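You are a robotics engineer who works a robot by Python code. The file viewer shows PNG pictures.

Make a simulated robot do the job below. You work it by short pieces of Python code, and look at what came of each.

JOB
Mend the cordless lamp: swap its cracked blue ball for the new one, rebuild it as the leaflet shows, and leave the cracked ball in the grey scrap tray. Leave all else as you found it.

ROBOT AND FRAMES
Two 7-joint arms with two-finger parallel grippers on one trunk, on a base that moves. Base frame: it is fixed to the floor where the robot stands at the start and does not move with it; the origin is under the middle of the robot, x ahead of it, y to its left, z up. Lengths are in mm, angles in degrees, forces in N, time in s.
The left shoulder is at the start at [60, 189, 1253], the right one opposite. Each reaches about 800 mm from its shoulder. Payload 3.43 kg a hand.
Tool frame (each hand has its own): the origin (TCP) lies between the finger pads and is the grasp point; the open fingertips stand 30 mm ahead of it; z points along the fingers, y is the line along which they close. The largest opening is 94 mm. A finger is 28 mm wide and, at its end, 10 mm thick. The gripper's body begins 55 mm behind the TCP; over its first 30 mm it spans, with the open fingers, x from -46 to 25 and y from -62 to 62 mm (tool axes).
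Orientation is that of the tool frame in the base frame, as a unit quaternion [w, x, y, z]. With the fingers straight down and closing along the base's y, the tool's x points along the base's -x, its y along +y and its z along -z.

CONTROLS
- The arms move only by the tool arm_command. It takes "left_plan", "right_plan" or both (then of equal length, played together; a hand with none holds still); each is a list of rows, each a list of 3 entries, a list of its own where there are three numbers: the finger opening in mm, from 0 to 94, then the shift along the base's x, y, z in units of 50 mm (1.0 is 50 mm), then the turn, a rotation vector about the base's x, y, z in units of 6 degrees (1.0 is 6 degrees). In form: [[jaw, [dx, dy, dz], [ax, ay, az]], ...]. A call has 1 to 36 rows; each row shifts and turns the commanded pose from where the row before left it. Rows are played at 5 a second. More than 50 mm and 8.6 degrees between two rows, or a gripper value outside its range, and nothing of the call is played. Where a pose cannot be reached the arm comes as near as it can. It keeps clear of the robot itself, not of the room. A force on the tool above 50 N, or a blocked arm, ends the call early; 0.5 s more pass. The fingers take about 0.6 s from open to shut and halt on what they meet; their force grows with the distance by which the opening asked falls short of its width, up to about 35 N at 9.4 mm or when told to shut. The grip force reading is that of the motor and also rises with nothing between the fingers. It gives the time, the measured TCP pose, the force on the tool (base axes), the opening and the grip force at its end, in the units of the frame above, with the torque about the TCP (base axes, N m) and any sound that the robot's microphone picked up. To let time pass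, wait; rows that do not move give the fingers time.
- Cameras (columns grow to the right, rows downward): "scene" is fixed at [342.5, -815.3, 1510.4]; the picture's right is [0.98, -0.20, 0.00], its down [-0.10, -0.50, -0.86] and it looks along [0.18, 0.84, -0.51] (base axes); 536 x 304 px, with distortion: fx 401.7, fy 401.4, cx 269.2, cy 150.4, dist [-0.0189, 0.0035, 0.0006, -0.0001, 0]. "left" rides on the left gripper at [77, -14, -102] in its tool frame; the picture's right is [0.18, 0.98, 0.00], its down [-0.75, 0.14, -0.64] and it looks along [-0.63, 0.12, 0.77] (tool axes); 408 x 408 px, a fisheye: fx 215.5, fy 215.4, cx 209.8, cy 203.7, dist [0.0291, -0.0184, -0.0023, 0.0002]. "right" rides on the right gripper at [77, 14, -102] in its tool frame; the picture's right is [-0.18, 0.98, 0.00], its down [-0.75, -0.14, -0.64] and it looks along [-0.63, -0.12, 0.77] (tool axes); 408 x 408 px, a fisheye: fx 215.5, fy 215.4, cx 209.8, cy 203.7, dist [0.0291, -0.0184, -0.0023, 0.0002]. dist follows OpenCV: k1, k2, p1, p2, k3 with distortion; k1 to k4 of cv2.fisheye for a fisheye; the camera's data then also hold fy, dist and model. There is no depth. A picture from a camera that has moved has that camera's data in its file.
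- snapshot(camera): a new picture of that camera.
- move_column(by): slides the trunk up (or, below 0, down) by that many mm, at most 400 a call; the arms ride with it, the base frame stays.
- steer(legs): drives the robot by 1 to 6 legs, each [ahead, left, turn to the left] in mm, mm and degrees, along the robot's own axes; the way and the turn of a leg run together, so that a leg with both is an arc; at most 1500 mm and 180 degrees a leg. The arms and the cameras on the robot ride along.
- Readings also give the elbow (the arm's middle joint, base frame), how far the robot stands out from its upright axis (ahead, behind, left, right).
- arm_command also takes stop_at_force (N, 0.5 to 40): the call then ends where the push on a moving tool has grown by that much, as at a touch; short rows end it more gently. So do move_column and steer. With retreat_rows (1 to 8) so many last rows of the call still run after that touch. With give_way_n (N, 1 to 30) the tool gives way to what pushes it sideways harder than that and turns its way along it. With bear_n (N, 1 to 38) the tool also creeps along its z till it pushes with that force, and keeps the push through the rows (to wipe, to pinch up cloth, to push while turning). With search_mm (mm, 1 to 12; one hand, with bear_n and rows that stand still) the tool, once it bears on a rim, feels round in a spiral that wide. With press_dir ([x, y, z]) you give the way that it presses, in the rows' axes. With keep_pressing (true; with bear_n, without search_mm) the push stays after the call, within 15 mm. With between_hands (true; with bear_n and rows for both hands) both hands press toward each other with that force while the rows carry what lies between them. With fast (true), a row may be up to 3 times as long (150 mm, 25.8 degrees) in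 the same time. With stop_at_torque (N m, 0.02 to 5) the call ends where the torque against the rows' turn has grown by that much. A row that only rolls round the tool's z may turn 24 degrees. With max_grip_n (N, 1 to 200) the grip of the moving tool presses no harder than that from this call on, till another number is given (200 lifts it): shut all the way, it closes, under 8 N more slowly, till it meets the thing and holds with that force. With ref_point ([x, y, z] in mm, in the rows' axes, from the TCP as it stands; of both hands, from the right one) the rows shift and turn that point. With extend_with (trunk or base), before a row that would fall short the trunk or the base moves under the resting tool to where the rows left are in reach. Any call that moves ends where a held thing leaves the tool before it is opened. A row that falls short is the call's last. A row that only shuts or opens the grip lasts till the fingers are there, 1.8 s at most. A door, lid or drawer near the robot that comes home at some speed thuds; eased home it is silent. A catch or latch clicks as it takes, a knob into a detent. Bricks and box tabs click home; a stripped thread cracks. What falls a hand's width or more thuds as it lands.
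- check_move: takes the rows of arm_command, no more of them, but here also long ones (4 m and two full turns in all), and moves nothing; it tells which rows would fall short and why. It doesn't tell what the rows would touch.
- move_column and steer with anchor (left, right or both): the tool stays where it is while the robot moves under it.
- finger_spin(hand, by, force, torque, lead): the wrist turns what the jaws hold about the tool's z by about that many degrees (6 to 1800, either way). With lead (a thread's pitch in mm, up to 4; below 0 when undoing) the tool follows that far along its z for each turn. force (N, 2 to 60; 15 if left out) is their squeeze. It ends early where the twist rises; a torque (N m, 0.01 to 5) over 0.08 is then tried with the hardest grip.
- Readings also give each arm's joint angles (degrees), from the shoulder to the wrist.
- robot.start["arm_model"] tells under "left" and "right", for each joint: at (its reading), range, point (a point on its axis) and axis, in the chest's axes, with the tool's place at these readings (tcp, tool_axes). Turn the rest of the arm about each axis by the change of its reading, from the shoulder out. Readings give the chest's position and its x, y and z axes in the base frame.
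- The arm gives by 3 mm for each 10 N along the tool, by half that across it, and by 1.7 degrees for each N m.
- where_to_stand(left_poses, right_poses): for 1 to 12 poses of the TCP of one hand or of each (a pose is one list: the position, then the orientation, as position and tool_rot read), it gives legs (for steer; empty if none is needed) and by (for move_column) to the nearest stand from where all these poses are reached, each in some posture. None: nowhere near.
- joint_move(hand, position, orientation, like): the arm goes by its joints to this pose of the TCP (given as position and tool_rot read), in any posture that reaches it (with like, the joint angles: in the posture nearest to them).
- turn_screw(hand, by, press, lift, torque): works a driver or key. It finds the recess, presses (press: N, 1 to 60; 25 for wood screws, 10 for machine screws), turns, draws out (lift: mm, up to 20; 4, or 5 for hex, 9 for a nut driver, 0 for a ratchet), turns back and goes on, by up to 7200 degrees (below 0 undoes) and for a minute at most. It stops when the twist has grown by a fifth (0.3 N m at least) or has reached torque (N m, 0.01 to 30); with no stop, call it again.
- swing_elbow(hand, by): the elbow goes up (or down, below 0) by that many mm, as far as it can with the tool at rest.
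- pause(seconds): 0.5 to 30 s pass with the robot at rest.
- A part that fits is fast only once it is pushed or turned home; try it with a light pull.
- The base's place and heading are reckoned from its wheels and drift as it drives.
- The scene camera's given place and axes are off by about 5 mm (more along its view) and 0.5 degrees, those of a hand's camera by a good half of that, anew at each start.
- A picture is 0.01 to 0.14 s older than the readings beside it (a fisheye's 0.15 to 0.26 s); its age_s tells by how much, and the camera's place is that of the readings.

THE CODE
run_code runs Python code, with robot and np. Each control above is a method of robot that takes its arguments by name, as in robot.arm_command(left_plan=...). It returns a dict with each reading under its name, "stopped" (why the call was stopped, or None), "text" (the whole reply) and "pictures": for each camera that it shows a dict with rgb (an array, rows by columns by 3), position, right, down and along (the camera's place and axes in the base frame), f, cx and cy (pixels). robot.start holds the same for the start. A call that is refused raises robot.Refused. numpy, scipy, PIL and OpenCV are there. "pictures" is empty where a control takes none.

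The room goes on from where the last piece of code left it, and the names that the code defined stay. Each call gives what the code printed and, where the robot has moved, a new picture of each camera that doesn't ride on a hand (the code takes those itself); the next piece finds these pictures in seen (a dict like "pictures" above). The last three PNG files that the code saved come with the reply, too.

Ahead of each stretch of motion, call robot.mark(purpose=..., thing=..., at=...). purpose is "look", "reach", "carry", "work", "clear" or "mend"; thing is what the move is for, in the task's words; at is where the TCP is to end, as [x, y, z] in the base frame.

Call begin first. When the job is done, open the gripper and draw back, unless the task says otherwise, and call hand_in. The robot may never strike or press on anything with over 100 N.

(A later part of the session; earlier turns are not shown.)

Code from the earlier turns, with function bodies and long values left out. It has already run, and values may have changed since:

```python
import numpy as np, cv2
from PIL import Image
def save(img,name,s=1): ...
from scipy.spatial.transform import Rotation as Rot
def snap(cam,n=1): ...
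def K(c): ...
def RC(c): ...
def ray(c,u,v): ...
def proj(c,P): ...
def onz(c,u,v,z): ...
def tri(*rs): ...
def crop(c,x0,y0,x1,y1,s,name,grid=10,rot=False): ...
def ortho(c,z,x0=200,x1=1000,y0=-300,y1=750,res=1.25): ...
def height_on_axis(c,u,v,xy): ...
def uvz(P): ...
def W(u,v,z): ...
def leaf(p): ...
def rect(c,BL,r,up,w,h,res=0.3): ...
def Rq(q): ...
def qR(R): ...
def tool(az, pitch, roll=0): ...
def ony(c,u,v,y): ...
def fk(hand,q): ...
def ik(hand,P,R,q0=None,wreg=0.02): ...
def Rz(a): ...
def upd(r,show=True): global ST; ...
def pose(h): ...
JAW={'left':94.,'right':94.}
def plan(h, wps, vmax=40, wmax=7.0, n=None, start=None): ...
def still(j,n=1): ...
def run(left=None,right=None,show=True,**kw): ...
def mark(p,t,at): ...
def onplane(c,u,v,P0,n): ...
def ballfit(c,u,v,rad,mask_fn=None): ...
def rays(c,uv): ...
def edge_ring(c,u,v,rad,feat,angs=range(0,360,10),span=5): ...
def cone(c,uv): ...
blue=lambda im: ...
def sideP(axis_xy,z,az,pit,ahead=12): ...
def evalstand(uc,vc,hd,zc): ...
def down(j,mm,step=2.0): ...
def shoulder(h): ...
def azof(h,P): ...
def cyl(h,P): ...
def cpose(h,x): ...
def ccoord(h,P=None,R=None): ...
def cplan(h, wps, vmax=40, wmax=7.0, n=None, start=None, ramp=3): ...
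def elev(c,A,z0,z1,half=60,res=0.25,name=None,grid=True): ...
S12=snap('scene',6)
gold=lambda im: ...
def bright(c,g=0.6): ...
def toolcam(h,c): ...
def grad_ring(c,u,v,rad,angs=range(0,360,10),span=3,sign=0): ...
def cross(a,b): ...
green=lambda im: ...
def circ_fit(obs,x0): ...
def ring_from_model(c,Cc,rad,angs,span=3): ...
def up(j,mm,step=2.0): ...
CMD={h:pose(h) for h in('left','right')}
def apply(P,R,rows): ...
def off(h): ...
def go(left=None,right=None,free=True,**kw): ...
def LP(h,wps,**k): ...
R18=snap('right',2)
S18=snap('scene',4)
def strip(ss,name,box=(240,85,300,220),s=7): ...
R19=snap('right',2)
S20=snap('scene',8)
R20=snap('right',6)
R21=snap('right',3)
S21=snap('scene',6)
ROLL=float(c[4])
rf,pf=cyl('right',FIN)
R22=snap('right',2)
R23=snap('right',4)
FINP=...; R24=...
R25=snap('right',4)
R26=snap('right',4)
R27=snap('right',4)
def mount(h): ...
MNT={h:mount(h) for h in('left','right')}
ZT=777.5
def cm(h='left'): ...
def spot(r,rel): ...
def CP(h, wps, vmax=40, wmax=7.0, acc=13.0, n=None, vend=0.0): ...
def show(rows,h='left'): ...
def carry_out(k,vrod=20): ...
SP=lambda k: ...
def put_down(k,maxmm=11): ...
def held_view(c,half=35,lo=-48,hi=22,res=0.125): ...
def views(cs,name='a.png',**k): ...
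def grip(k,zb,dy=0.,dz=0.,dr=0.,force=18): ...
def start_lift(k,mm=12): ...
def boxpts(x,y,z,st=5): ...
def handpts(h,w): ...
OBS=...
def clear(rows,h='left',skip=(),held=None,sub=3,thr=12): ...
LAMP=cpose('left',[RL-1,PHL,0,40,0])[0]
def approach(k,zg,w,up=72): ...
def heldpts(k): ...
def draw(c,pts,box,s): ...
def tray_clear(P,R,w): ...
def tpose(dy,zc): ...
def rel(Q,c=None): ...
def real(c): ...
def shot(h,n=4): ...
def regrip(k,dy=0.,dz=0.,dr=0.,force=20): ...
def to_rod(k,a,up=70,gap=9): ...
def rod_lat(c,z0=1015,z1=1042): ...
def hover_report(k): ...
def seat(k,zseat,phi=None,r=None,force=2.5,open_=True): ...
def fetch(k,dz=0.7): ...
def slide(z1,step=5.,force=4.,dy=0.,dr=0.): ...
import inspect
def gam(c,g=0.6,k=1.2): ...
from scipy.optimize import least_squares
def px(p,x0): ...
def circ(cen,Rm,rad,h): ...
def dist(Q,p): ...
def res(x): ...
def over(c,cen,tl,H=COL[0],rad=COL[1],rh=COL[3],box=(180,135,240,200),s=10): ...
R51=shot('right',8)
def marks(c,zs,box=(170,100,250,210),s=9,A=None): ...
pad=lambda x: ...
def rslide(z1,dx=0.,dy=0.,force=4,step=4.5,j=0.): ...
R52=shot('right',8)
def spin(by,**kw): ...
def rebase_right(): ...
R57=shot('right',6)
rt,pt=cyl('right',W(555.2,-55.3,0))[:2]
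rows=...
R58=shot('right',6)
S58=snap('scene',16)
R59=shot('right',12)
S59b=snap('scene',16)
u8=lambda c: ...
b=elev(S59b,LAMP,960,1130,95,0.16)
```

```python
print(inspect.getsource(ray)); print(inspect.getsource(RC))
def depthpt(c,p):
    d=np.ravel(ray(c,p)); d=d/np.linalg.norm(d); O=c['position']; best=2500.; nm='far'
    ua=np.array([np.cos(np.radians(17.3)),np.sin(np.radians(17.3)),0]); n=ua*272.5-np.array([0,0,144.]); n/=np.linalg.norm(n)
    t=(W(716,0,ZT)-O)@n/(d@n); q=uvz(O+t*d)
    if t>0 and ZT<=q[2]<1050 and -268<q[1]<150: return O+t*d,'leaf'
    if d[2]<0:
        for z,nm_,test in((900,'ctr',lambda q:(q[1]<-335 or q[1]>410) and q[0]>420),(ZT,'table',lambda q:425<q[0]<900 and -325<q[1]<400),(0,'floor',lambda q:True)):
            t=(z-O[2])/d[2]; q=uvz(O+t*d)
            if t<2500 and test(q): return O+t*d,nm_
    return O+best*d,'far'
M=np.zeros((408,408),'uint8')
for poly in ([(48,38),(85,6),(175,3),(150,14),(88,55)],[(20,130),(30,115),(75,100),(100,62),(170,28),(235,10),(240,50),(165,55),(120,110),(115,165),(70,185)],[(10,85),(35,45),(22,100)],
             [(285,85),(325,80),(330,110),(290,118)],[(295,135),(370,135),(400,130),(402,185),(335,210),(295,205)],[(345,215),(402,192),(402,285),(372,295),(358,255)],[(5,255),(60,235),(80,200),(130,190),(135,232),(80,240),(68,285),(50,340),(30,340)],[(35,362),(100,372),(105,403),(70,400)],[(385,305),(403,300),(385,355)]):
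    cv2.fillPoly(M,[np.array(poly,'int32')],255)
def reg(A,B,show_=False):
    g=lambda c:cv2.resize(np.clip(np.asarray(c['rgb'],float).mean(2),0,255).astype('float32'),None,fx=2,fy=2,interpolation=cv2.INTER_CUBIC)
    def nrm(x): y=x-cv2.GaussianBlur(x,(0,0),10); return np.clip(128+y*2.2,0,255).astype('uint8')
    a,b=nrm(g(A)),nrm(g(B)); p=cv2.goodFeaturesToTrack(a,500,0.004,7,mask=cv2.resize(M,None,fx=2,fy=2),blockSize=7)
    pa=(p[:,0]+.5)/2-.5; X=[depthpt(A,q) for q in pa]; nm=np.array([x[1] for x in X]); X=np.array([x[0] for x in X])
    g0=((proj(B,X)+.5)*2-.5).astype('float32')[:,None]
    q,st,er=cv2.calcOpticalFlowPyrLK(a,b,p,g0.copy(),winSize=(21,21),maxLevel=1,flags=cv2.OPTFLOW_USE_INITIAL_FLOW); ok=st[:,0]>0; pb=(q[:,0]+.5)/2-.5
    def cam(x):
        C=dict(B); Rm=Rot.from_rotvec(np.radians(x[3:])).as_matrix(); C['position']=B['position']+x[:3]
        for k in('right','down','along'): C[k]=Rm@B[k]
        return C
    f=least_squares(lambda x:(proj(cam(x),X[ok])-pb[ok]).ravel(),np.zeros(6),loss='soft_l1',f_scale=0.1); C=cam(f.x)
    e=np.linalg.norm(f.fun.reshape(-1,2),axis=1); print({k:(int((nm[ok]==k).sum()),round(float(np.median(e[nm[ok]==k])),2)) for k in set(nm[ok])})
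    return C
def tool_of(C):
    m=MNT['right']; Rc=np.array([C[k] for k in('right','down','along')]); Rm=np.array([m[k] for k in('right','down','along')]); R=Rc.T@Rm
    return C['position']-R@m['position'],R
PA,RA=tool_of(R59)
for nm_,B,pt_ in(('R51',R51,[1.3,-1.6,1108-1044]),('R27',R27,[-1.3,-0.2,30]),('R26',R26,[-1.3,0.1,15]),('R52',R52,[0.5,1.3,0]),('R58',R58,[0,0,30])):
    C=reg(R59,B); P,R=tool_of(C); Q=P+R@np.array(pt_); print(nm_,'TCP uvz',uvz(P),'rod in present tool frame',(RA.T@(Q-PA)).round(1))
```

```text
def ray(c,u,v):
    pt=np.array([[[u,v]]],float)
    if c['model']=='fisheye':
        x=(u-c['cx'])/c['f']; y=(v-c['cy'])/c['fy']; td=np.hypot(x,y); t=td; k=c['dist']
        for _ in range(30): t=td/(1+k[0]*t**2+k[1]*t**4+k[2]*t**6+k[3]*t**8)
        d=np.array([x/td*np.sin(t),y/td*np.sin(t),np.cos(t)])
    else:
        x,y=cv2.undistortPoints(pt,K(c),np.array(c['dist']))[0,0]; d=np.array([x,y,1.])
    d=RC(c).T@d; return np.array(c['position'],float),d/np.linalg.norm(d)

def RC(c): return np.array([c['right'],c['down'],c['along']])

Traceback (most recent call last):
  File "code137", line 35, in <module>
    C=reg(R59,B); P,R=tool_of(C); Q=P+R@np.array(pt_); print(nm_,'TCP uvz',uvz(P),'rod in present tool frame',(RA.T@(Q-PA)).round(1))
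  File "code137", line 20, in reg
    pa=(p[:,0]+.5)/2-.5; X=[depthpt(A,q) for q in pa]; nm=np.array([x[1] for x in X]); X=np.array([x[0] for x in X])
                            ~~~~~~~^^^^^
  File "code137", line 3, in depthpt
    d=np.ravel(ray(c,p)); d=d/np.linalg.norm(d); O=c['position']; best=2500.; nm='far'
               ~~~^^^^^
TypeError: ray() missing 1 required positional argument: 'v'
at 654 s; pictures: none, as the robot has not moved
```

```python
def depthpt(c,p):
    O,d=ray(c,p[0],p[1]); best=2500.
    ua=np.array([np.cos(np.radians(17.3)),np.sin(np.radians(17.3)),0]); n=ua*272.5-np.array([0,0,144.]); n/=np.linalg.norm(n)
    t=(W(716,0,ZT)-O)@n/(d@n); q=uvz(O+t*d)
    if t>0 and ZT<=q[2]<1050 and -268<q[1]<150: return O+t*d,'leaf'
    if d[2]<0:
        for z,nm_,test in((900,'ctr',lambda q:(q[1]<-335 or q[1]>410) and q[0]>420),(ZT,'table',lambda q:425<q[0]<900 and -325<q[1]<400),(0,'floor',lambda q:True)):
            t=(z-O[2])/d[2]; q=uvz(O+t*d)
            if t<2500 and test(q): return O+t*d,nm_
    return O+best*d,'far'
PA,RA=tool_of(R59); print('now',uvz(PA))
for nm_,B,pt_ in(('R51',R51,[1.3,-1.6,1108-1044]),('R27',R27,[-1.3,-0.2,30]),('R26',R26,[-1.3,0.1,15]),('R52',R52,[0.5,1.3,0]),('R58',R58,[0,0,30])):
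    C=reg(R59,B); P,R=tool_of(C); Q=P+R@np.array(pt_); print(nm_,'TCP uvz',uvz(P),'rod in present tool frame',(RA.T@(Q-PA)).round(1))
```

```text
now [ 555.5  -55.4 1098.9]
{np.str_('floor'): (126, 0.71), np.str_('leaf'): (49, 0.12), np.str_('table'): (34, 0.61), np.str_('far'): (232, 0.43), np.str_('ctr'): (8, 3.76)}
R51 TCP uvz [ 552.8  -55.2 1109.5] rod in present tool frame [-0.9 -0.5 53.3]
{np.str_('floor'): (126, 0.52), np.str_('leaf'): (49, 0.06), np.str_('table'): (34, 0.41), np.str_('far'): (232, 0.31), np.str_('ctr'): (8, 1.99)}
R27 TCP uvz [ 554.2  -56.1 1090.9] rod in present tool frame [-2.2  0.9 38. ]
{np.str_('floor'): (126, 1.06), np.str_('leaf'): (49, 0.2), np.str_('table'): (33, 0.5), np.str_('far'): (232, 0.87), np.str_('ctr'): (7, 4.99)}
R26 TCP uvz [ 555.1  -56.6 1069.8] rod in present tool frame [-1.4  1.4 44.1]
{np.str_('floor'): (126, 1.67), np.str_('leaf'): (49, 0.45), np.str_('table'): (33, 0.96), np.str_('far'): (225, 1.46), np.str_('ctr'): (3, 6.6)}
R52 TCP uvz [ 555.2  -55.4 1045.5] rod in present tool frame [ 0.2  1.4 53.3]
{np.str_('floor'): (126, 1.19), np.str_('leaf'): (49, 0.33), np.str_('table'): (34, 0.45), np.str_('far'): (232, 1.9), np.str_('ctr'): (8, 3.74)}
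R58 TCP uvz [ 554.2  -51.9 1155.6] rod in present tool frame [ -1.7  -3.2 -26.7]
at 654 s; pictures: none, as the robot has not moved
```

```python
from scipy.sparse import lil_matrix
def bundle(A,Bs):
    g=lambda c:cv2.resize(np.clip(np.asarray(c['rgb'],float).mean(2),0,255).astype('float32'),None,fx=2,fy=2,interpolation=cv2.INTER_CUBIC)
    def nrm(x): y=x-cv2.GaussianBlur(x,(0,0),10); return np.clip(128+y*2.2,0,255).astype('uint8')
    valid=cv2.erode((cv2.blur(np.asarray(A['rgb'],'float32').mean(2),(3,3))>6).astype('uint8'),np.ones((15,15),'uint8'))*255
    a=nrm(g(A)); p=cv2.goodFeaturesToTrack(a,320,0.004,8,mask=cv2.resize(M&valid,None,fx=2,fy=2),blockSize=7)
    pa=(p[:,0]+.5)/2-.5; X=[depthpt(A,q) for q in pa]; nm=np.array([x[1] for x in X]); X=np.array([x[0] for x in X]); O=A['position']
    D=X-O; i0=1000/np.linalg.norm(D,axis=1); D=D/np.linalg.norm(D,axis=1)[:,None]; obs=[]
    for B in Bs:
        b=nrm(g(B)); g0=((proj(B,X)+.5)*2-.5).astype('float32')[:,None]
        q,st,er=cv2.calcOpticalFlowPyrLK(a,b,p,g0.copy(),winSize=(17,17),maxLevel=1,flags=cv2.OPTFLOW_USE_INITIAL_FLOW); obs.append(((q[:,0]+.5)/2-.5,(st[:,0]>0)&(er[:,0]<14)))
    def cam(B,x):
        C=dict(B); Rm=Rot.from_rotvec(np.radians(x[3:])).as_matrix(); C['position']=B['position']+x[:3]
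        for k in('right','down','along'): C[k]=Rm@B[k]
        return C
    nB=len(Bs); N=len(pa); wgt=np.where((nm=='leaf')|(nm=='table'),3.,0.05)
    def f(x):
        Xs=O+D*(1000/np.maximum(x[6*nB:],0.02))[:,None]
        return np.concatenate([((proj(cam(B,x[6*i:6*i+6]),Xs)-obs[i][0])*obs[i][1][:,None]).ravel() for i,B in enumerate(Bs)]+[(x[6*nB:]-i0)*wgt])
    J=lil_matrix((nB*2*N+N,6*nB+N),dtype=int)
    for i in range(nB):
        J[i*2*N:(i+1)*2*N,6*i:6*i+6]=1
        for k in range(N): J[i*2*N+2*k:i*2*N+2*k+2,6*nB+k]=1
    for k in range(N): J[nB*2*N+k,6*nB+k]=1
    s=least_squares(f,np.concatenate([np.zeros(6*nB),i0]),jac_sparsity=J,loss='soft_l1',f_scale=0.1,x_scale=np.concatenate([[1,1,1,.2,.2,.2]*nB,np.full(N,.1)]),max_nfev=60)
    print('median resid',np.median(np.abs(s.fun[:nB*2*N][s.fun[:nB*2*N]!=0])).round(3),{str(k):int((nm==k).sum()) for k in set(nm)})
    return [cam(B,s.x[6*i:6*i+6]) for i,B in enumerate(Bs)]
items=(('R51',R51,[1.3,-1.6,1108-1044]),('R27',R27,[-1.3,-0.2,30]),('R26',R26,[-1.3,0.1,15]),('R52',R52,[0.5,1.3,0]),('R58',R58,[0,0,30]))
Cs=bundle(R59,[i[1] for i in items])
for (nm_,B,pt_),C in zip(items,Cs):
    P,R=tool_of(C); Q=P+R@np.array(pt_); print(nm_,'TCP uvz',uvz(P),'rod in present tool frame',(RA.T@(Q-PA)).round(1))
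```

```text
median resid 0.157 {'floor': 80, 'leaf': 36, 'table': 24, 'far': 173, 'ctr': 7}
R51 TCP uvz [ 552.4  -55.6 1109.6] rod in present tool frame [-1.1 -0.1 53.3]
R27 TCP uvz [ 554.4  -55.9 1090.7] rod in present tool frame [-2.   0.6 38.2]
R26 TCP uvz [ 555.5  -55.8 1069.2] rod in present tool frame [-1.1  0.6 44.7]
R52 TCP uvz [ 555.3  -54.  1044.8] rod in present tool frame [ 0.  0. 54.]
R58 TCP uvz [ 554.   -52.9 1156. ] rod in present tool frame [ -1.7  -2.2 -27.2]
at 654 s; pictures: none, as the robot has not moved
```

```python
P0=pose('right')[0].copy()
r=robot.arm_command(right_plan=still(0,5),bear_n=8,search_mm=3.5); upd(r,False)
print(r['time_s'],r['stopped'],{q:r[q] for q in r if q not in robot.start and q!='pictures'})
Pm,Rm=pose('right'); print('uvz',uvz(Pm),'moved (tool)',(Rm.T@(Pm-P0)).round(1),'F',r['right_wrist_force'],'T',r['right_wrist_torque'],'w',r['right_grip_width'],'LF',r['left_wrist_force'])
CMD['right']=(Pm-np.array([-0.5,0.6,-0.3]),CMD['right'][1])
R60=shot('right',6)
strip([gam(R26),gam(R60)],'b.png',(175,135,245,205),8)
```

```text
657.7 stopped in row 5 (right hand): it sank and bears again, or is held from two sides; the commanded pose is now the measured one {'left_mean force': [-2.38, 0.25, 15.32], 'left_still pressing with': 15, 'right_mean force': [0.08, -0.87, 0.65], "right joints allow a turn about the tool's z of": [320.0, -20.0], 'the right tool went since the first touch': [0.0, -0.4, -29.3], 'stopped in row 5 (right hand)': 'it sank and bears again, or is held from two sides; the commanded pose is now the measured one'}
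uvz [ 554.6  -55.3 1067.3] moved (tool) [-0.6 -0.  31.4] F [-0.6, -0.1, -1.9] T [0.01, -0.03, 0.01] w 36.5 LF [-2.9, -0.2, 15.2]
at 658 s; pictures: scene, b.png
```

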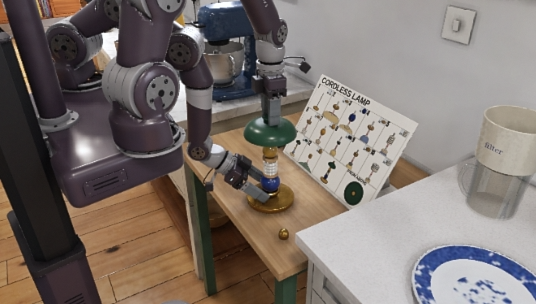

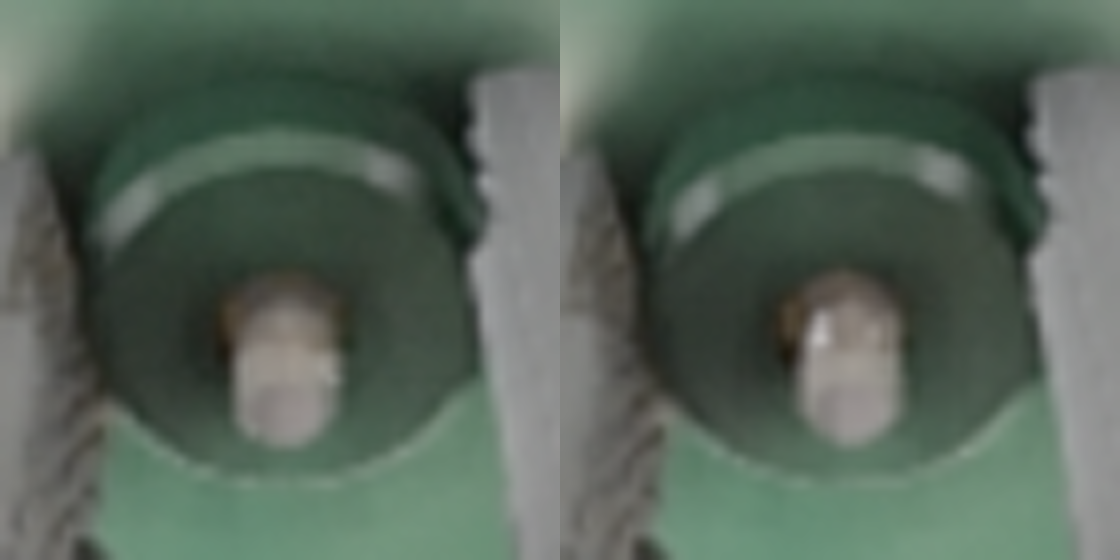

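```python
OBS['shade']=(LAMP,72,996,1022); OBS['dome']=(LAMP,52,1022,1034); OBS['neck']=(LAMP,18.3,1034,1046)
print(FINP, cm('right').round(1))
c0=cm('right')
rows0=still(50,2)
JW=JAW['right']; JAW['right']=50.
rows=CP('right',[(c0[0],c0[1],1125,90,ROLL,50,22),(rf+8,pf+2,1115,90,ROLL,42,55),(rf,pf,900,90,ROLL,42,30),(rf,pf,812,90,ROLL,42,0,22)],vmax=42)
show(rows,'right'); b=clear(rows,'right',thr=25); JAW['right']=JW
```

```text
(array([545.19767705, -52.23497809, 811.1       ]), array([[ 0.96142127, -0.27508025,  0.        ],
       [-0.27508025, -0.96142127,  0.        ],
       [ 0.        ,  0.        , -1.        ]])) [ 363.5   39.3 1067.6   90.  -150.7]
17 (364,39.3,1074) (364,39.3,1092) (362,38.6,1118) (351,34.9,1123) (336,29.5,1121) (318,23.1,1118) (301,17.3,1101) (294,14.9,1064) (292,14.5,1023) (291,14.1,983) (289,13.8,942) (288,13.5,908) (288,13.4,879) (288,13.4,857) (288,13.4,836) (288,13.4,818) (288,13.4,812)
tight: {('finger', 'rod'): (19.2, 2), ('finger', 'fin'): (7.1, 17), ('finger', 'module'): (9.0, 1), ('finger', 'shade'): (16.6, 1), ('finger', 'dome'): (4.6, 1), ('finger', 'neck'): (5.9, 1), ('finger', 'table'): (3.5, 17), ('body', 'shade'): (20.8, 11)}
at 658 s; pictures: none, as the robot has not moved
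```

```python
mark('clear','green shade',cpose('right',[c0[0],c0[1],1120,90,ROLL])[0])
go(right=rows0,free=False)
R61=shot('right',4)
mark('reach','brass finial',FINP[0])
r=go(right=rows)
R62=shot('right',6)
for k in ('R18','R19','R20','R21','R22','R23','R24'): print(k,globals()[k]['position'].round(1))
strip([gam(x) for x in (R21,R22,R23,R24,R62)],'a.png',(175,130,245,220),5)
strip([gam(R25),gam(R61)],'b.png',(165,135,255,205),7)
```

```text
t658.5 right cmd uvz [ 554.9  -56.1 1067.6] cyl [ 363.5   39.3 1067.6   90.  -150.7] read-cmd [-0.4  0.5 -0.6] ang [-0.   0.3 -0.3] F [-0.24, 0.09, -0.67] T [-0.03, -0.01, 0.0] w 49.6 g 0.1 q [-11.4, 17.6, 30.9, 98.8, 0.2, 33.0, -150.8] trunk 1250.5
  STOP None {'left_still pressing with': 15}
t662.3 right cmd uvz [ 505. -212.  812.] cyl [ 287.8   13.4  812.    90.  -150.7] read-cmd [-1.1  1.  -0.8] ang [ 0.2  0.3 -0.2] F [0.4, -0.2, -0.4] T [0.02, -0.03, 0.0] w 42.2 g 0.1 q [14.5, 37.9, 62.1, 78.6, 7.4, 1.7, -157.8] trunk 1222.4
  STOP None {'left_still pressing with': 15}
R18 [ 477.2   73.6 1182.2]
R19 [ 543.4   35.3 1182.4]
R20 [ 623.4  112.2 1186.6]
R21 [ 623.5  110.3 1193.4]
R22 [614.1 -86.9 924.8]
R23 [617.1 -88.4 912.8]
R24 [617.3 -88.9 912.5]
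at 662 s; pictures: scene, a.png, b.png
```

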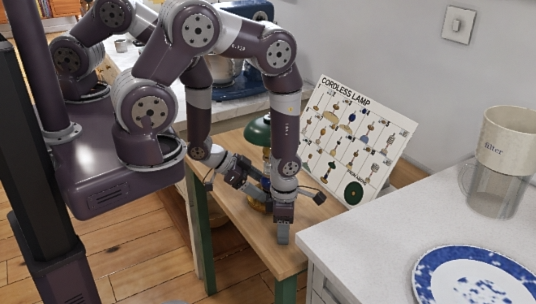

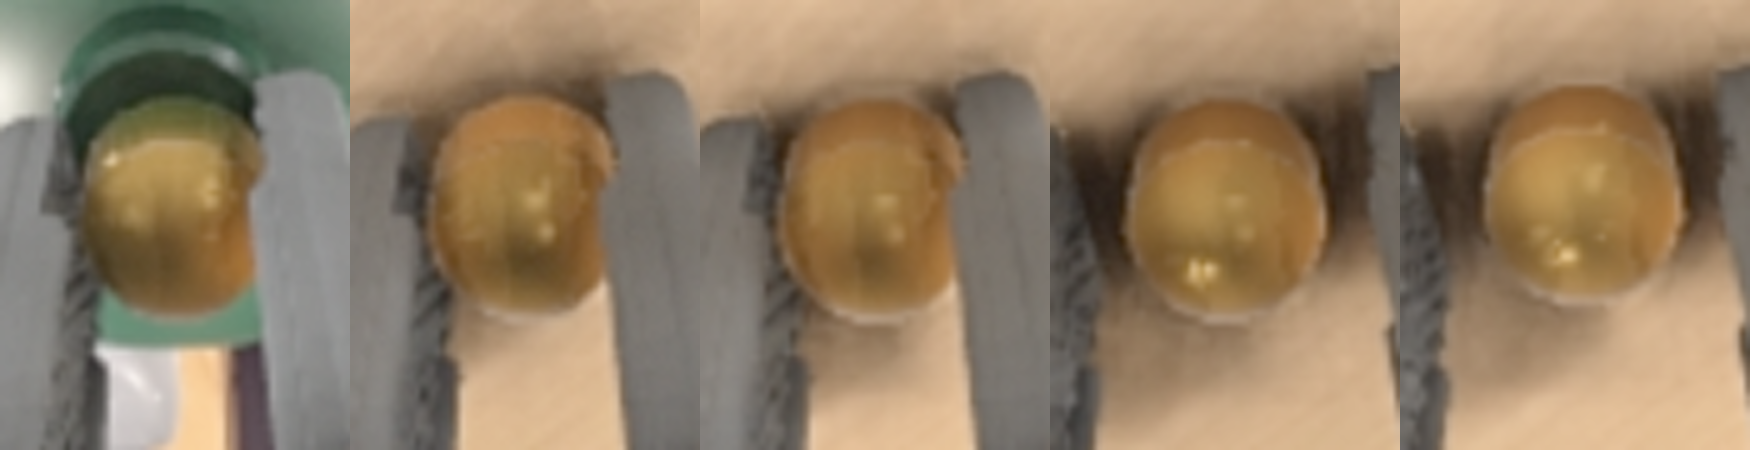

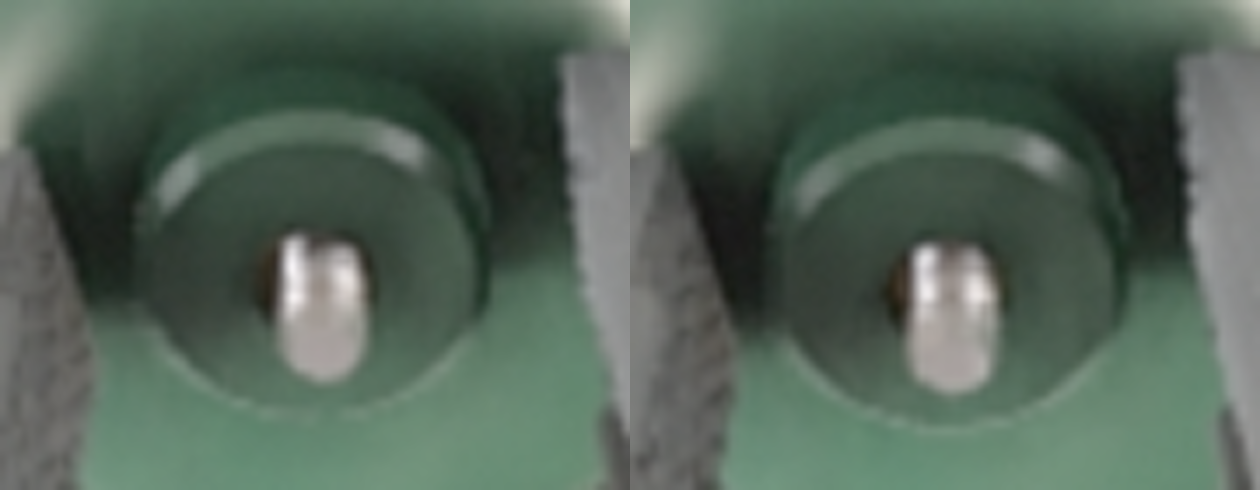

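```python
P,R=CMD['right']; d=R[:,0]*1.3+R[:,1]*1.0+np.array([0,0,-1.1])
r=go(right=[[38.,[float(x) for x in d/50],[0,0,0]]]+still(0,3),free=False,max_grip_n=25)
R63=shot('right',8)
strip([gam(x) for x in (R21,R23,R63)],'a.png',(175,130,245,220),8)
OBS.pop('fin')
rt,pt=cyl('right',W(555.0,-55.9,0))[:2]
c0=cm('right')
rows=CP('right',[(c0[0],c0[1],1075,90,ROLL,0,55),(318,23,1128,90,ROLL,0,30),(rt,pt,1124,90,ROLL,0,12),(rt,pt,1104,90,ROLL,0,0,12)],vmax=42)
hf=np.array([[13*np.cos(a),13*np.sin(a),z] for a in np.linspace(0,6.28,12) for z in (10,35)])
show(rows,'right'); b=clear(rows,'right',held=hf,thr=25)
```

```text
t663.8 right cmd uvz [ 505.5 -213.5  810.9] cyl [ 288.4   13.1  810.9   90.  -151. ] read-cmd [-0.6  0.6 -0.6] ang [ 0.2  0.3 -0.2] F [-0.72, -0.85, 1.69] T [-0.06, -0.02, -0.02] w 25.8 g 20.6 q [14.7, 38.1, 62.1, 78.4, 7.3, 1.7, -157.8] trunk 1222.3
  STOP None {'left_still pressing with': 15}
16 (288,13.1,817) (288,13.1,834) (288,13.1,863) (288,13.1,901) (288,13.1,940) (288,13.1,980) (288,13.1,1019) (291,13.8,1058) (299,16.7,1093) (312,21.0,1116) (326,25.9,1127) (341,31.3,1126) (354,35.8,1125) (362,38.6,1123) (364,39.3,1110) (364,39.3,1104)
tight: {('finger', 'rod'): (14.0, 16), ('finger', 'table'): (4.3, 1), ('held', 'rod'): (10.6, 16), ('held', 'neck'): (23.0, 16), ('held', 'table'): (0.3, 1)}
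at 664 s; pictures: scene, a.png
```

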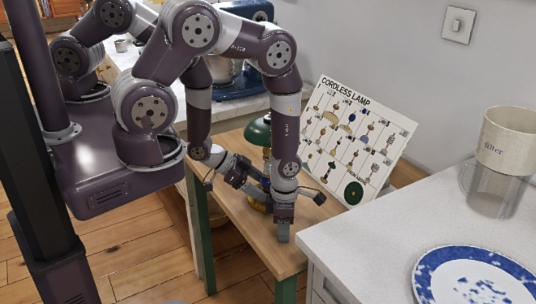

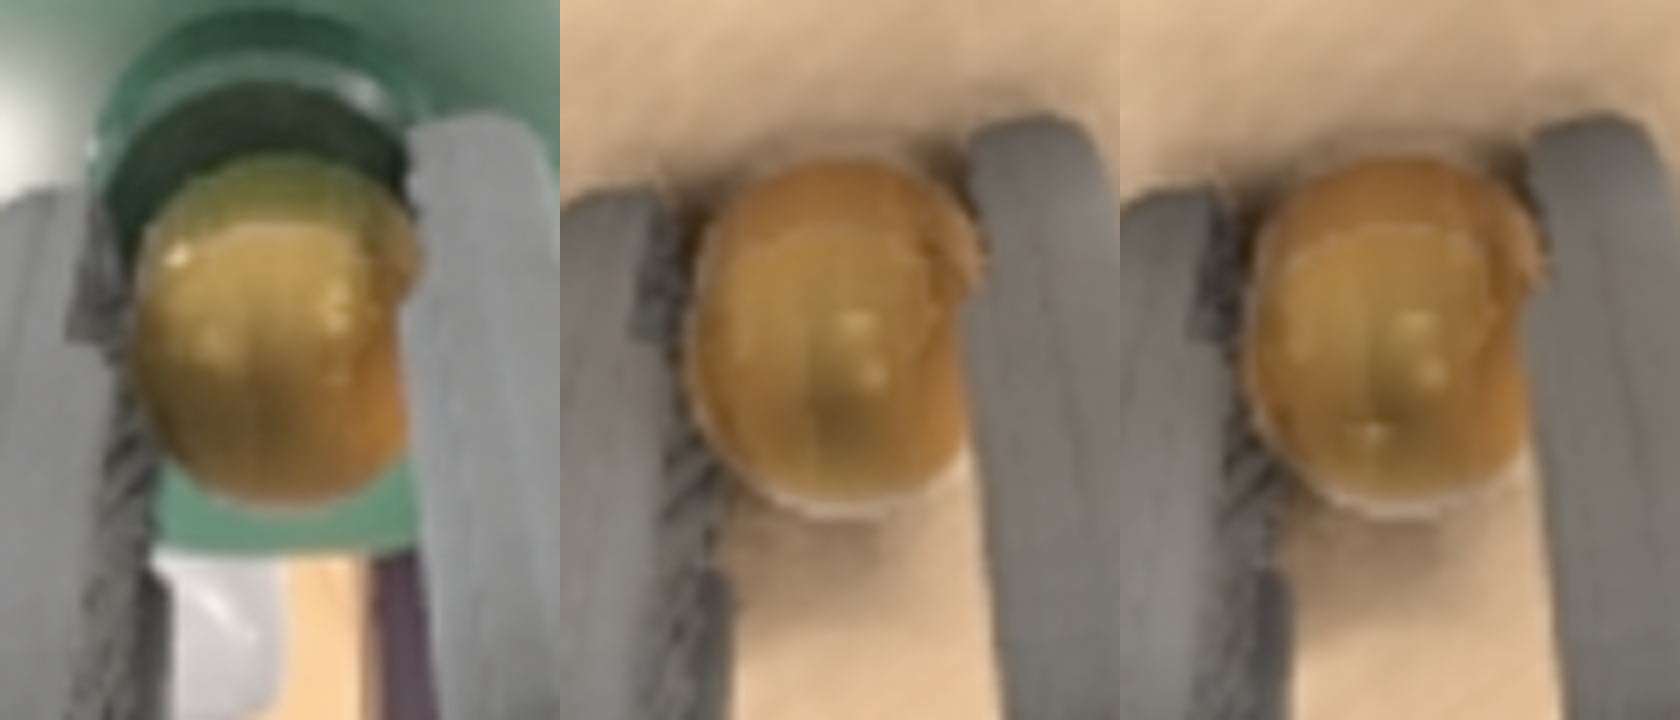

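```python
rows=CP('right',[(c0[0],c0[1],1075,90,ROLL,0,55),(318,23,1130,90,ROLL,0,30),(rt,pt,1128,90,ROLL,0,12),(rt,pt,1111,90,ROLL,0,0,12)],vmax=42)
mark('carry','brass finial',cpose('right',[rt,pt,1088,90,ROLL])[0])
r=go(right=rows)
R64=shot('right',8); S64=snap('scene',16)
a=marks(R64,[1045,1060,1076],box=(170,110,250,210)); b=elev(S64,LAMP,1020,1130,45,0.125)
n=max(len(a),len(b)); Image.fromarray(np.hstack([pad(a),pad(b)])).save('a.png')
```

```text
t667.2 right cmd uvz [ 555.   -55.9 1111. ] cyl [ 363.6   39.3 1111.    90.  -150.7] read-cmd [-0.2  0.7 -1.7] ang [-0.1  0.3 -0.2] F [0.5, -0.5, -1.0] T [0.02, 0.03, 0.01] w 25.8 g 20.8 q [-11.5, 7.0, 34.2, 93.9, 0.0, 45.2, -150.5] trunk 1227.1
  STOP None {'left_still pressing with': 15}
at 667 s; pictures: scene, a.png
```

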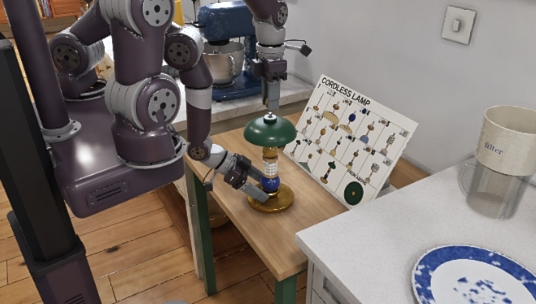

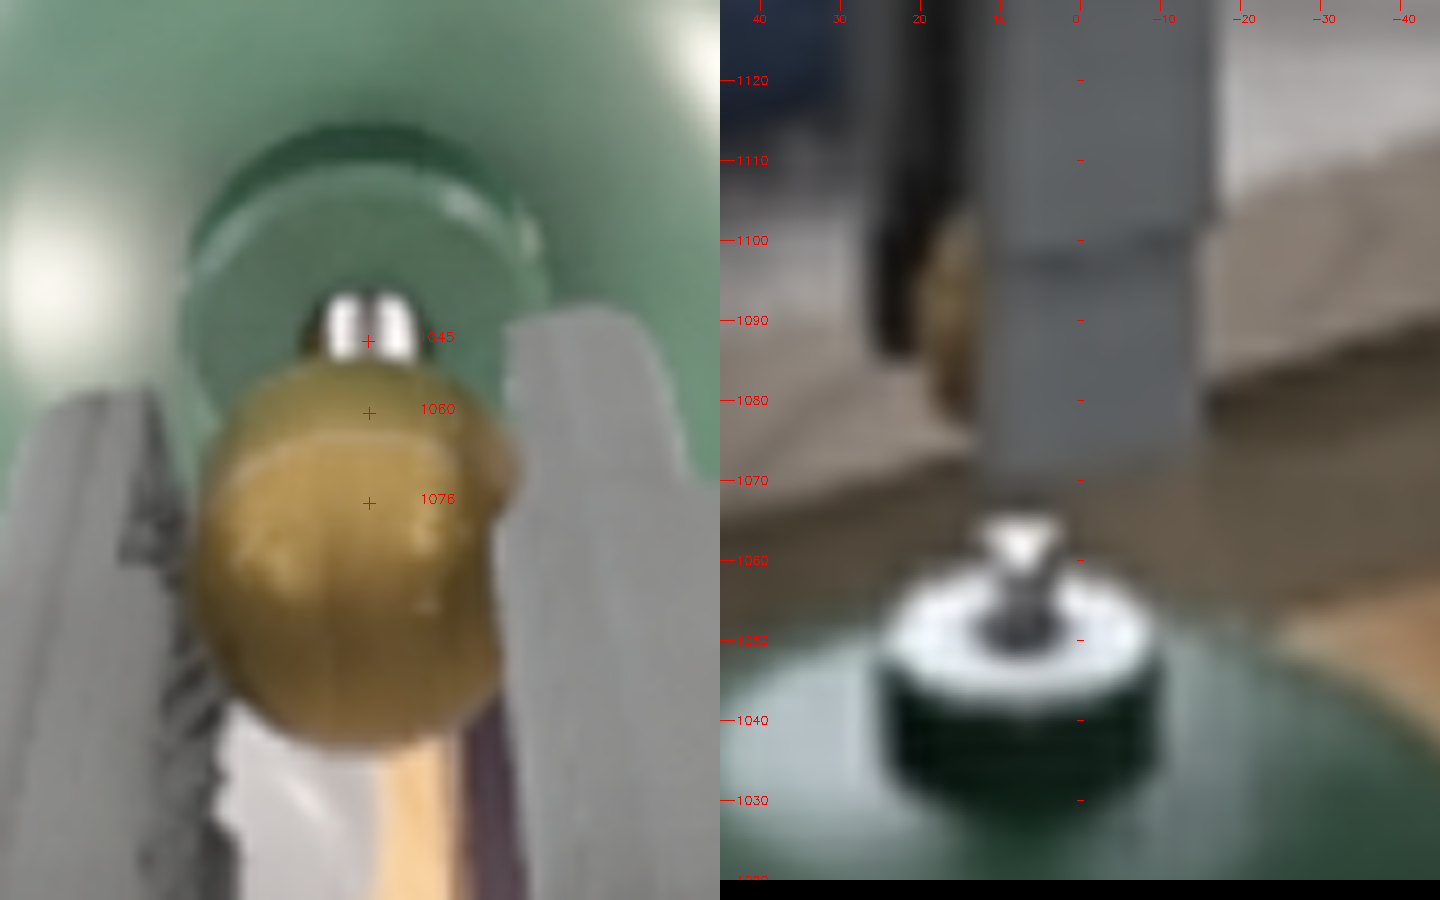

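```python
r=rslide(1101,dy=0.9,step=5)
if not r['stopped']:
    r=go(right=down(0,18,1.6),stop_at_force=3,free=False)
R65=shot('right',8); S65=snap('scene',16)
strip([gam(x) for x in (R20,R21,R65)],'a.png',(175,125,245,215),8)
Image.fromarray(np.hstack([elev(x,LAMP,1020,1110,35,0.125) for x in (S12,S21,S65)])).save('b.png')
```

```text
t668.0 right cmd uvz [ 554.9  -56.8 1101. ] cyl [ 363.2   39.2 1101.    90.  -150.8] read-cmd [ 1.7  1.7 -0.2] ang [-0.1  0.3 -0.2] F [-0.3, 0.4, -1.8] T [-0.01, 0.01, 0.0] w 25.8 g 20.2 q [-11.4, 7.7, 34.9, 93.9, 0.0, 43.8, -150.5] trunk 1227.1
  STOP None {'left_still pressing with': 15}
t670.1 right cmd uvz [ 554.9  -56.8 1091.7] cyl [ 363.2   39.2 1091.7   90.  -150.8] read-cmd [ 0.4  0.2 -0.5] ang [-0.1  0.3 -0.2] F [0.6, -0.3, -1.4] T [-0.01, 0.0, 0.01] w 25.8 g 20.5 q [-11.4, 8.3, 35.7, 94.1, 0.0, 42.2, -150.5] trunk 1227.1
  STOP stopped in row 8 (right hand): the force on the tool changed by as much as was asked; the commanded pose now lies on the row's line, as far along as the tool got {'left_still pressing with': 15, 'stopped in row 8 (right hand)': "the force on the tool changed by as much as was asked; the commanded pose now lies on the row's line, as far along as the tool got"}
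at 670 s; pictures: scene, a.png, b.png
```

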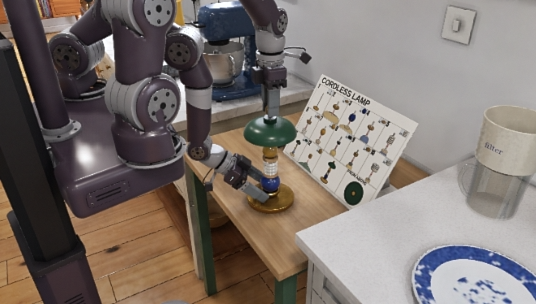

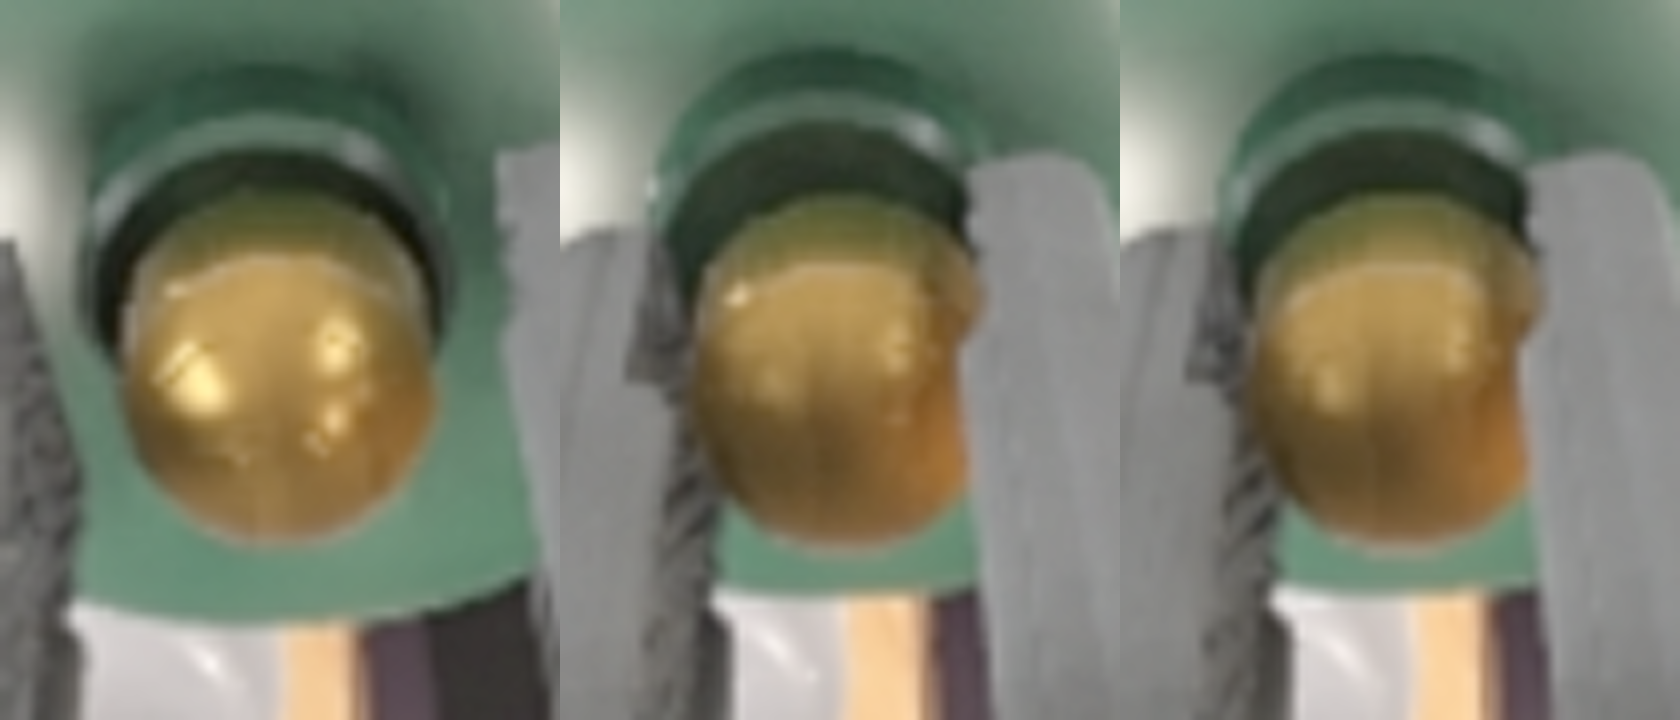

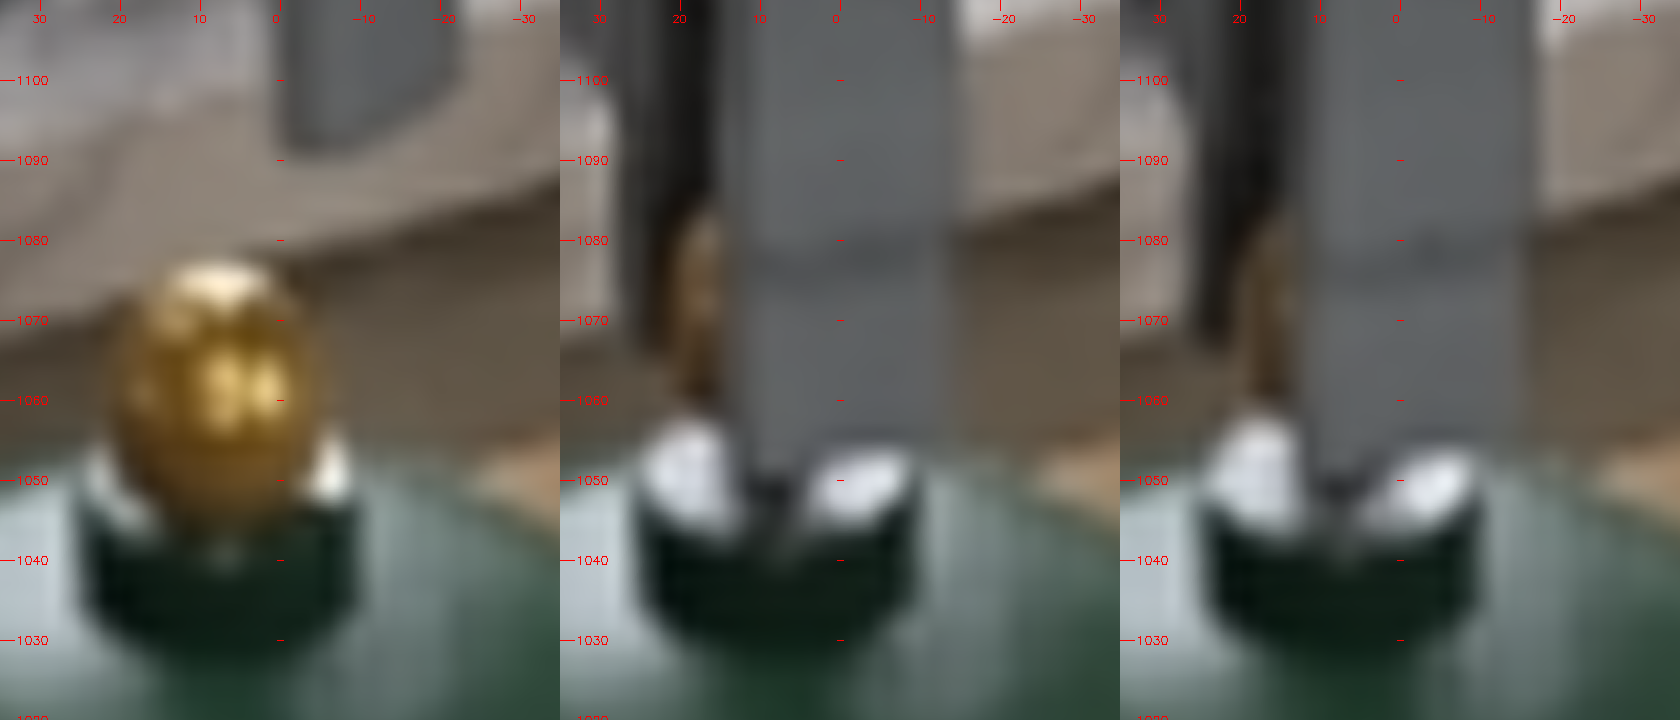

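```python
P,R=CMD['right']; d=R[:,0]*-1.0+R[:,1]*0.2
go(right=[[0.,[float(x) for x in d/50],[0,0,0]]],free=False)
P0=pose('right')[0].copy()
r=robot.arm_command(right_plan=still(0,5),bear_n=6,search_mm=2.5); upd(r,False)
print(r['time_s'],r['stopped'],{q:r[q] for q in r if q not in robot.start and q!='pictures'})
Pm,Rm=pose('right'); print('uvz',uvz(Pm),'moved (tool)',(Rm.T@(Pm-P0)).round(1),'F',r['right_wrist_force'],'T',r['right_wrist_torque'],'w',r['right_grip_width'],'LF',r['left_wrist_force'])
CMD['right']=(Pm-np.array([0.3,0.6,-0.5]),CMD['right'][1])
R66=shot('right',8); S66=snap('scene',16)
strip([gam(x) for x in (R20,R65,R66)],'a.png',(175,125,245,215),8)
Image.fromarray(np.hstack([elev(x,LAMP,1020,1110,35,0.125) for x in (S20,S65,S66)])).save('b.png')
```

```text
t670.4 right cmd uvz [ 553.9  -56.9 1091.7] cyl [ 362.2   39.2 1091.7   90.  -150.7] read-cmd [ 1.4  0.7 -0.5] ang [-0.1  0.3 -0.2] F [-0.7, 0.5, -0.7] T [0.01, 0.0, 0.01] w 25.8 g 20.7 q [-11.4, 8.3, 35.7, 94.1, 0.0, 42.2, -150.5] trunk 1227.1
  STOP None {'left_still pressing with': 15}
688.0 None {'left_mean force': [-2.4, 0.44, 15.08], 'left_still pressing with': 15, 'right_mean force': [-0.14, 0.15, 4.47], "right joints allow a turn about the tool's z of": [320.0, -20.0], 'the right tool went since the first touch': [0.9, -0.1, -0.2]}
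uvz [ 554.8  -57.4 1086.6] moved (tool) [-0.4  0.9  4.6] F [-2.3, 2.6, 4.9] T [-0.04, 0.04, -0.01] w 25.8 LF [-1.5, -1.2, 14.2]
at 688 s; pictures: scene, a.png, b.png
```

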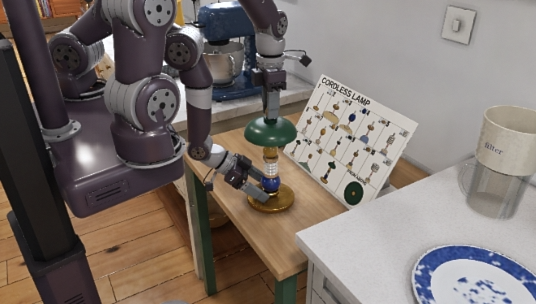

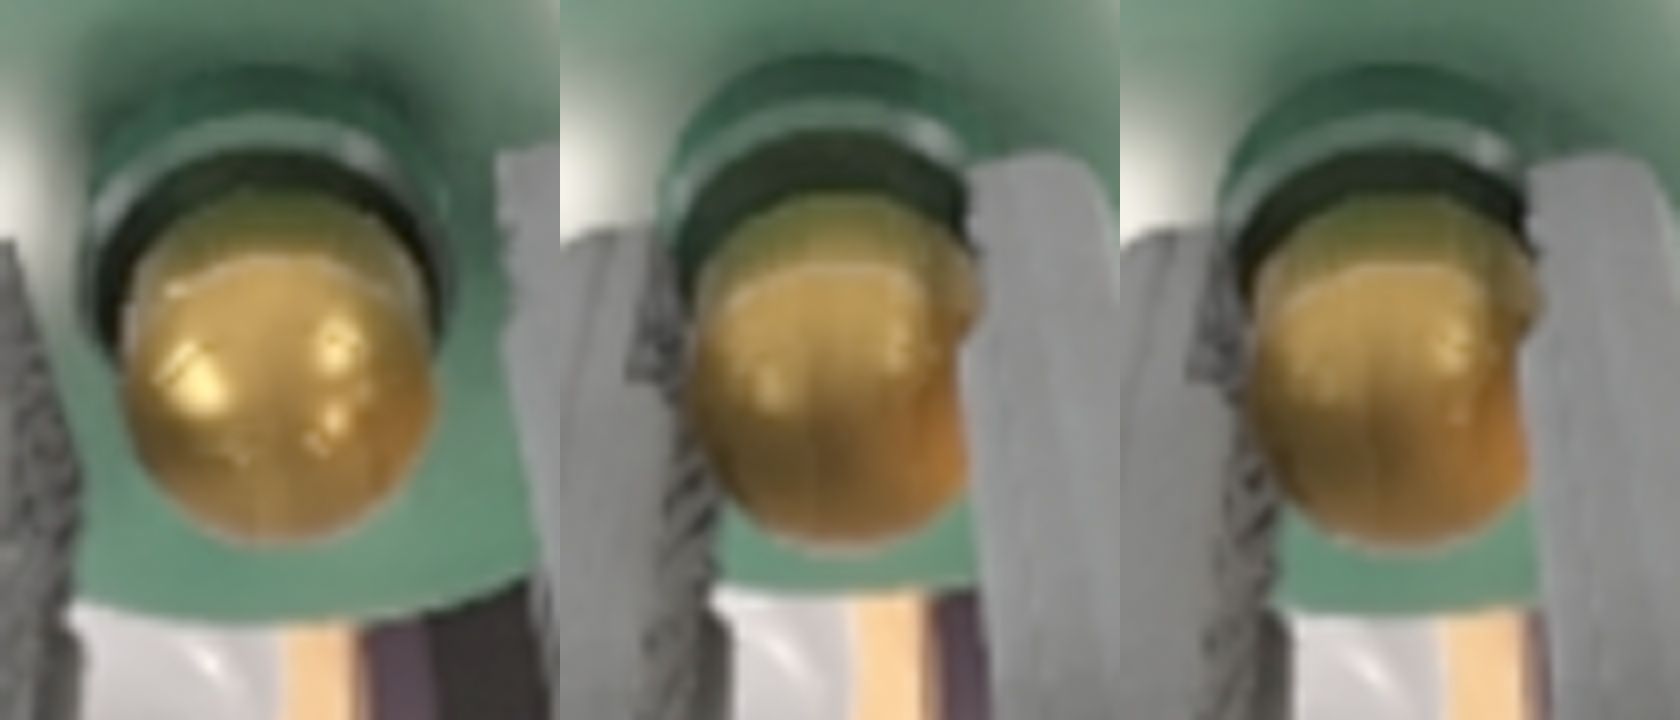

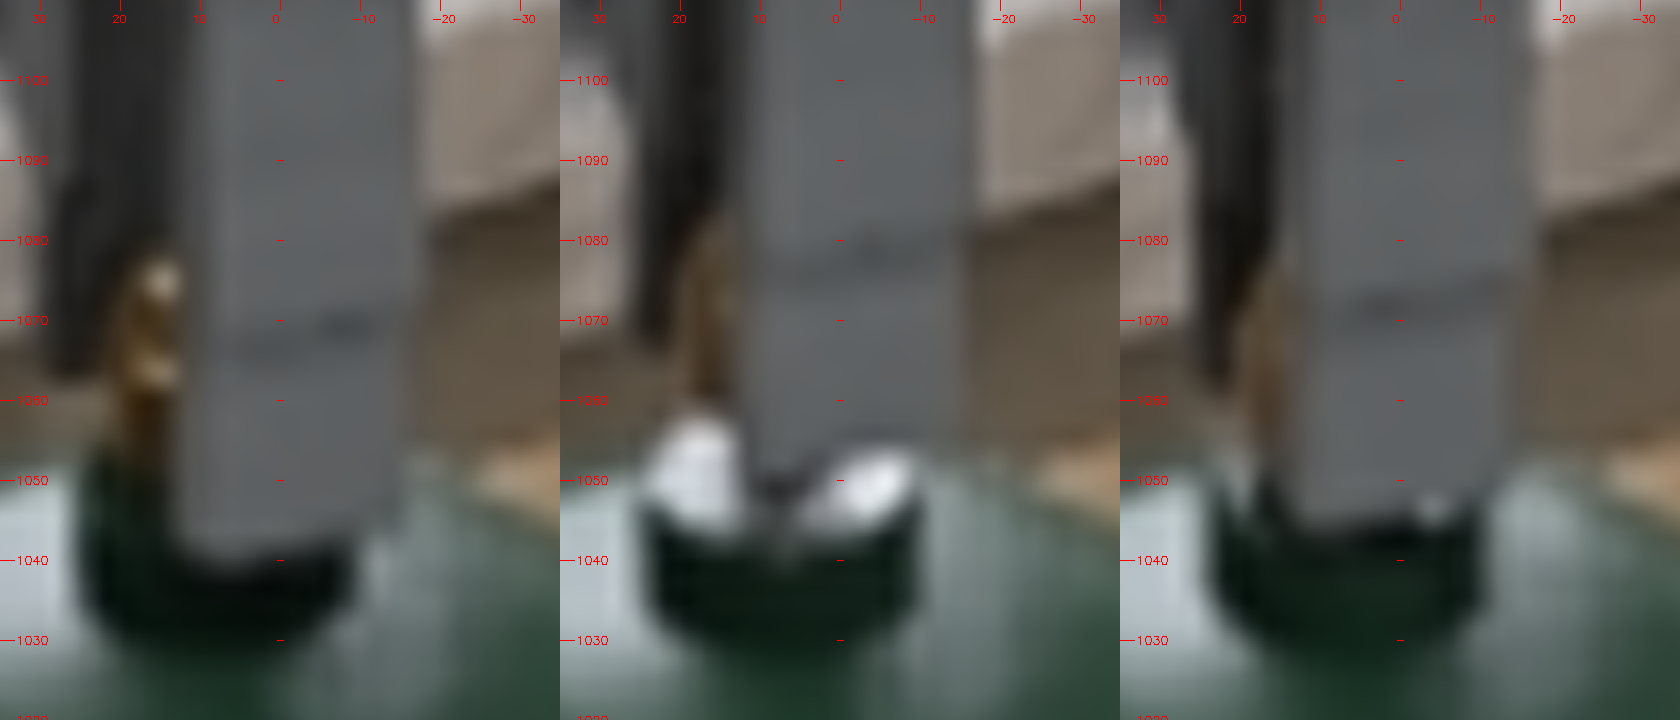

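```python
mark('work','brass finial (screw on)',CMD['right'][0]-np.array([0,0,6]))
go(right=[[0.,[-0.7/50,0.8/50,0.5/50],[0,0,0]]],free=False)
r=spin(1050,force=20,lead=1.5)
R67=shot('right',6); S67=snap('scene',16)
strip([gam(x) for x in (R18,R19,R67)],'a.png',(175,125,245,215),8)
Image.fromarray(np.hstack([elev(x,LAMP,1020,1110,35,0.125) for x in (S12,S18,S67)])).save('b.png')
```

```text
t688.4 right cmd uvz [ 553.9  -56.9 1087.6] cyl [ 362.3   39.2 1087.6   90.  -150.8] read-cmd [ 0.9 -0.1 -1. ] ang [-0.   0.1 -2. ] F [0.1, -2.0, 3.8] T [0.0, 0.01, -0.05] w 25.8 g 20.6 q [-11.3, 8.9, 35.9, 94.4, 0.2, 40.9, -149.0] trunk 1227.1
  STOP None {'left_still pressing with': 15}
t 745.1 stopped None cyl [ 363.9   39.2 1081.9   91.1    1.9] F [0.4, -0.7, 0.2] T [0.02, -0.03, 0.06] w 40.9 q [-11.2, 13.0, 30.1, 97.6, 0.3, 40.3, 1.3] LF [-2.4, 0.1, 16.0] [0.01, -0.17, 0.03]
{'left_mean force': [-1.89, 0.13, 16.1], 'left_still pressing with': 15, 'right_mean force': [-0.03, 0.33, 0.62], 'fingers rolled': 1050.0, 'strokes': 7}
at 745 s; pictures: scene, a.png, b.png
```

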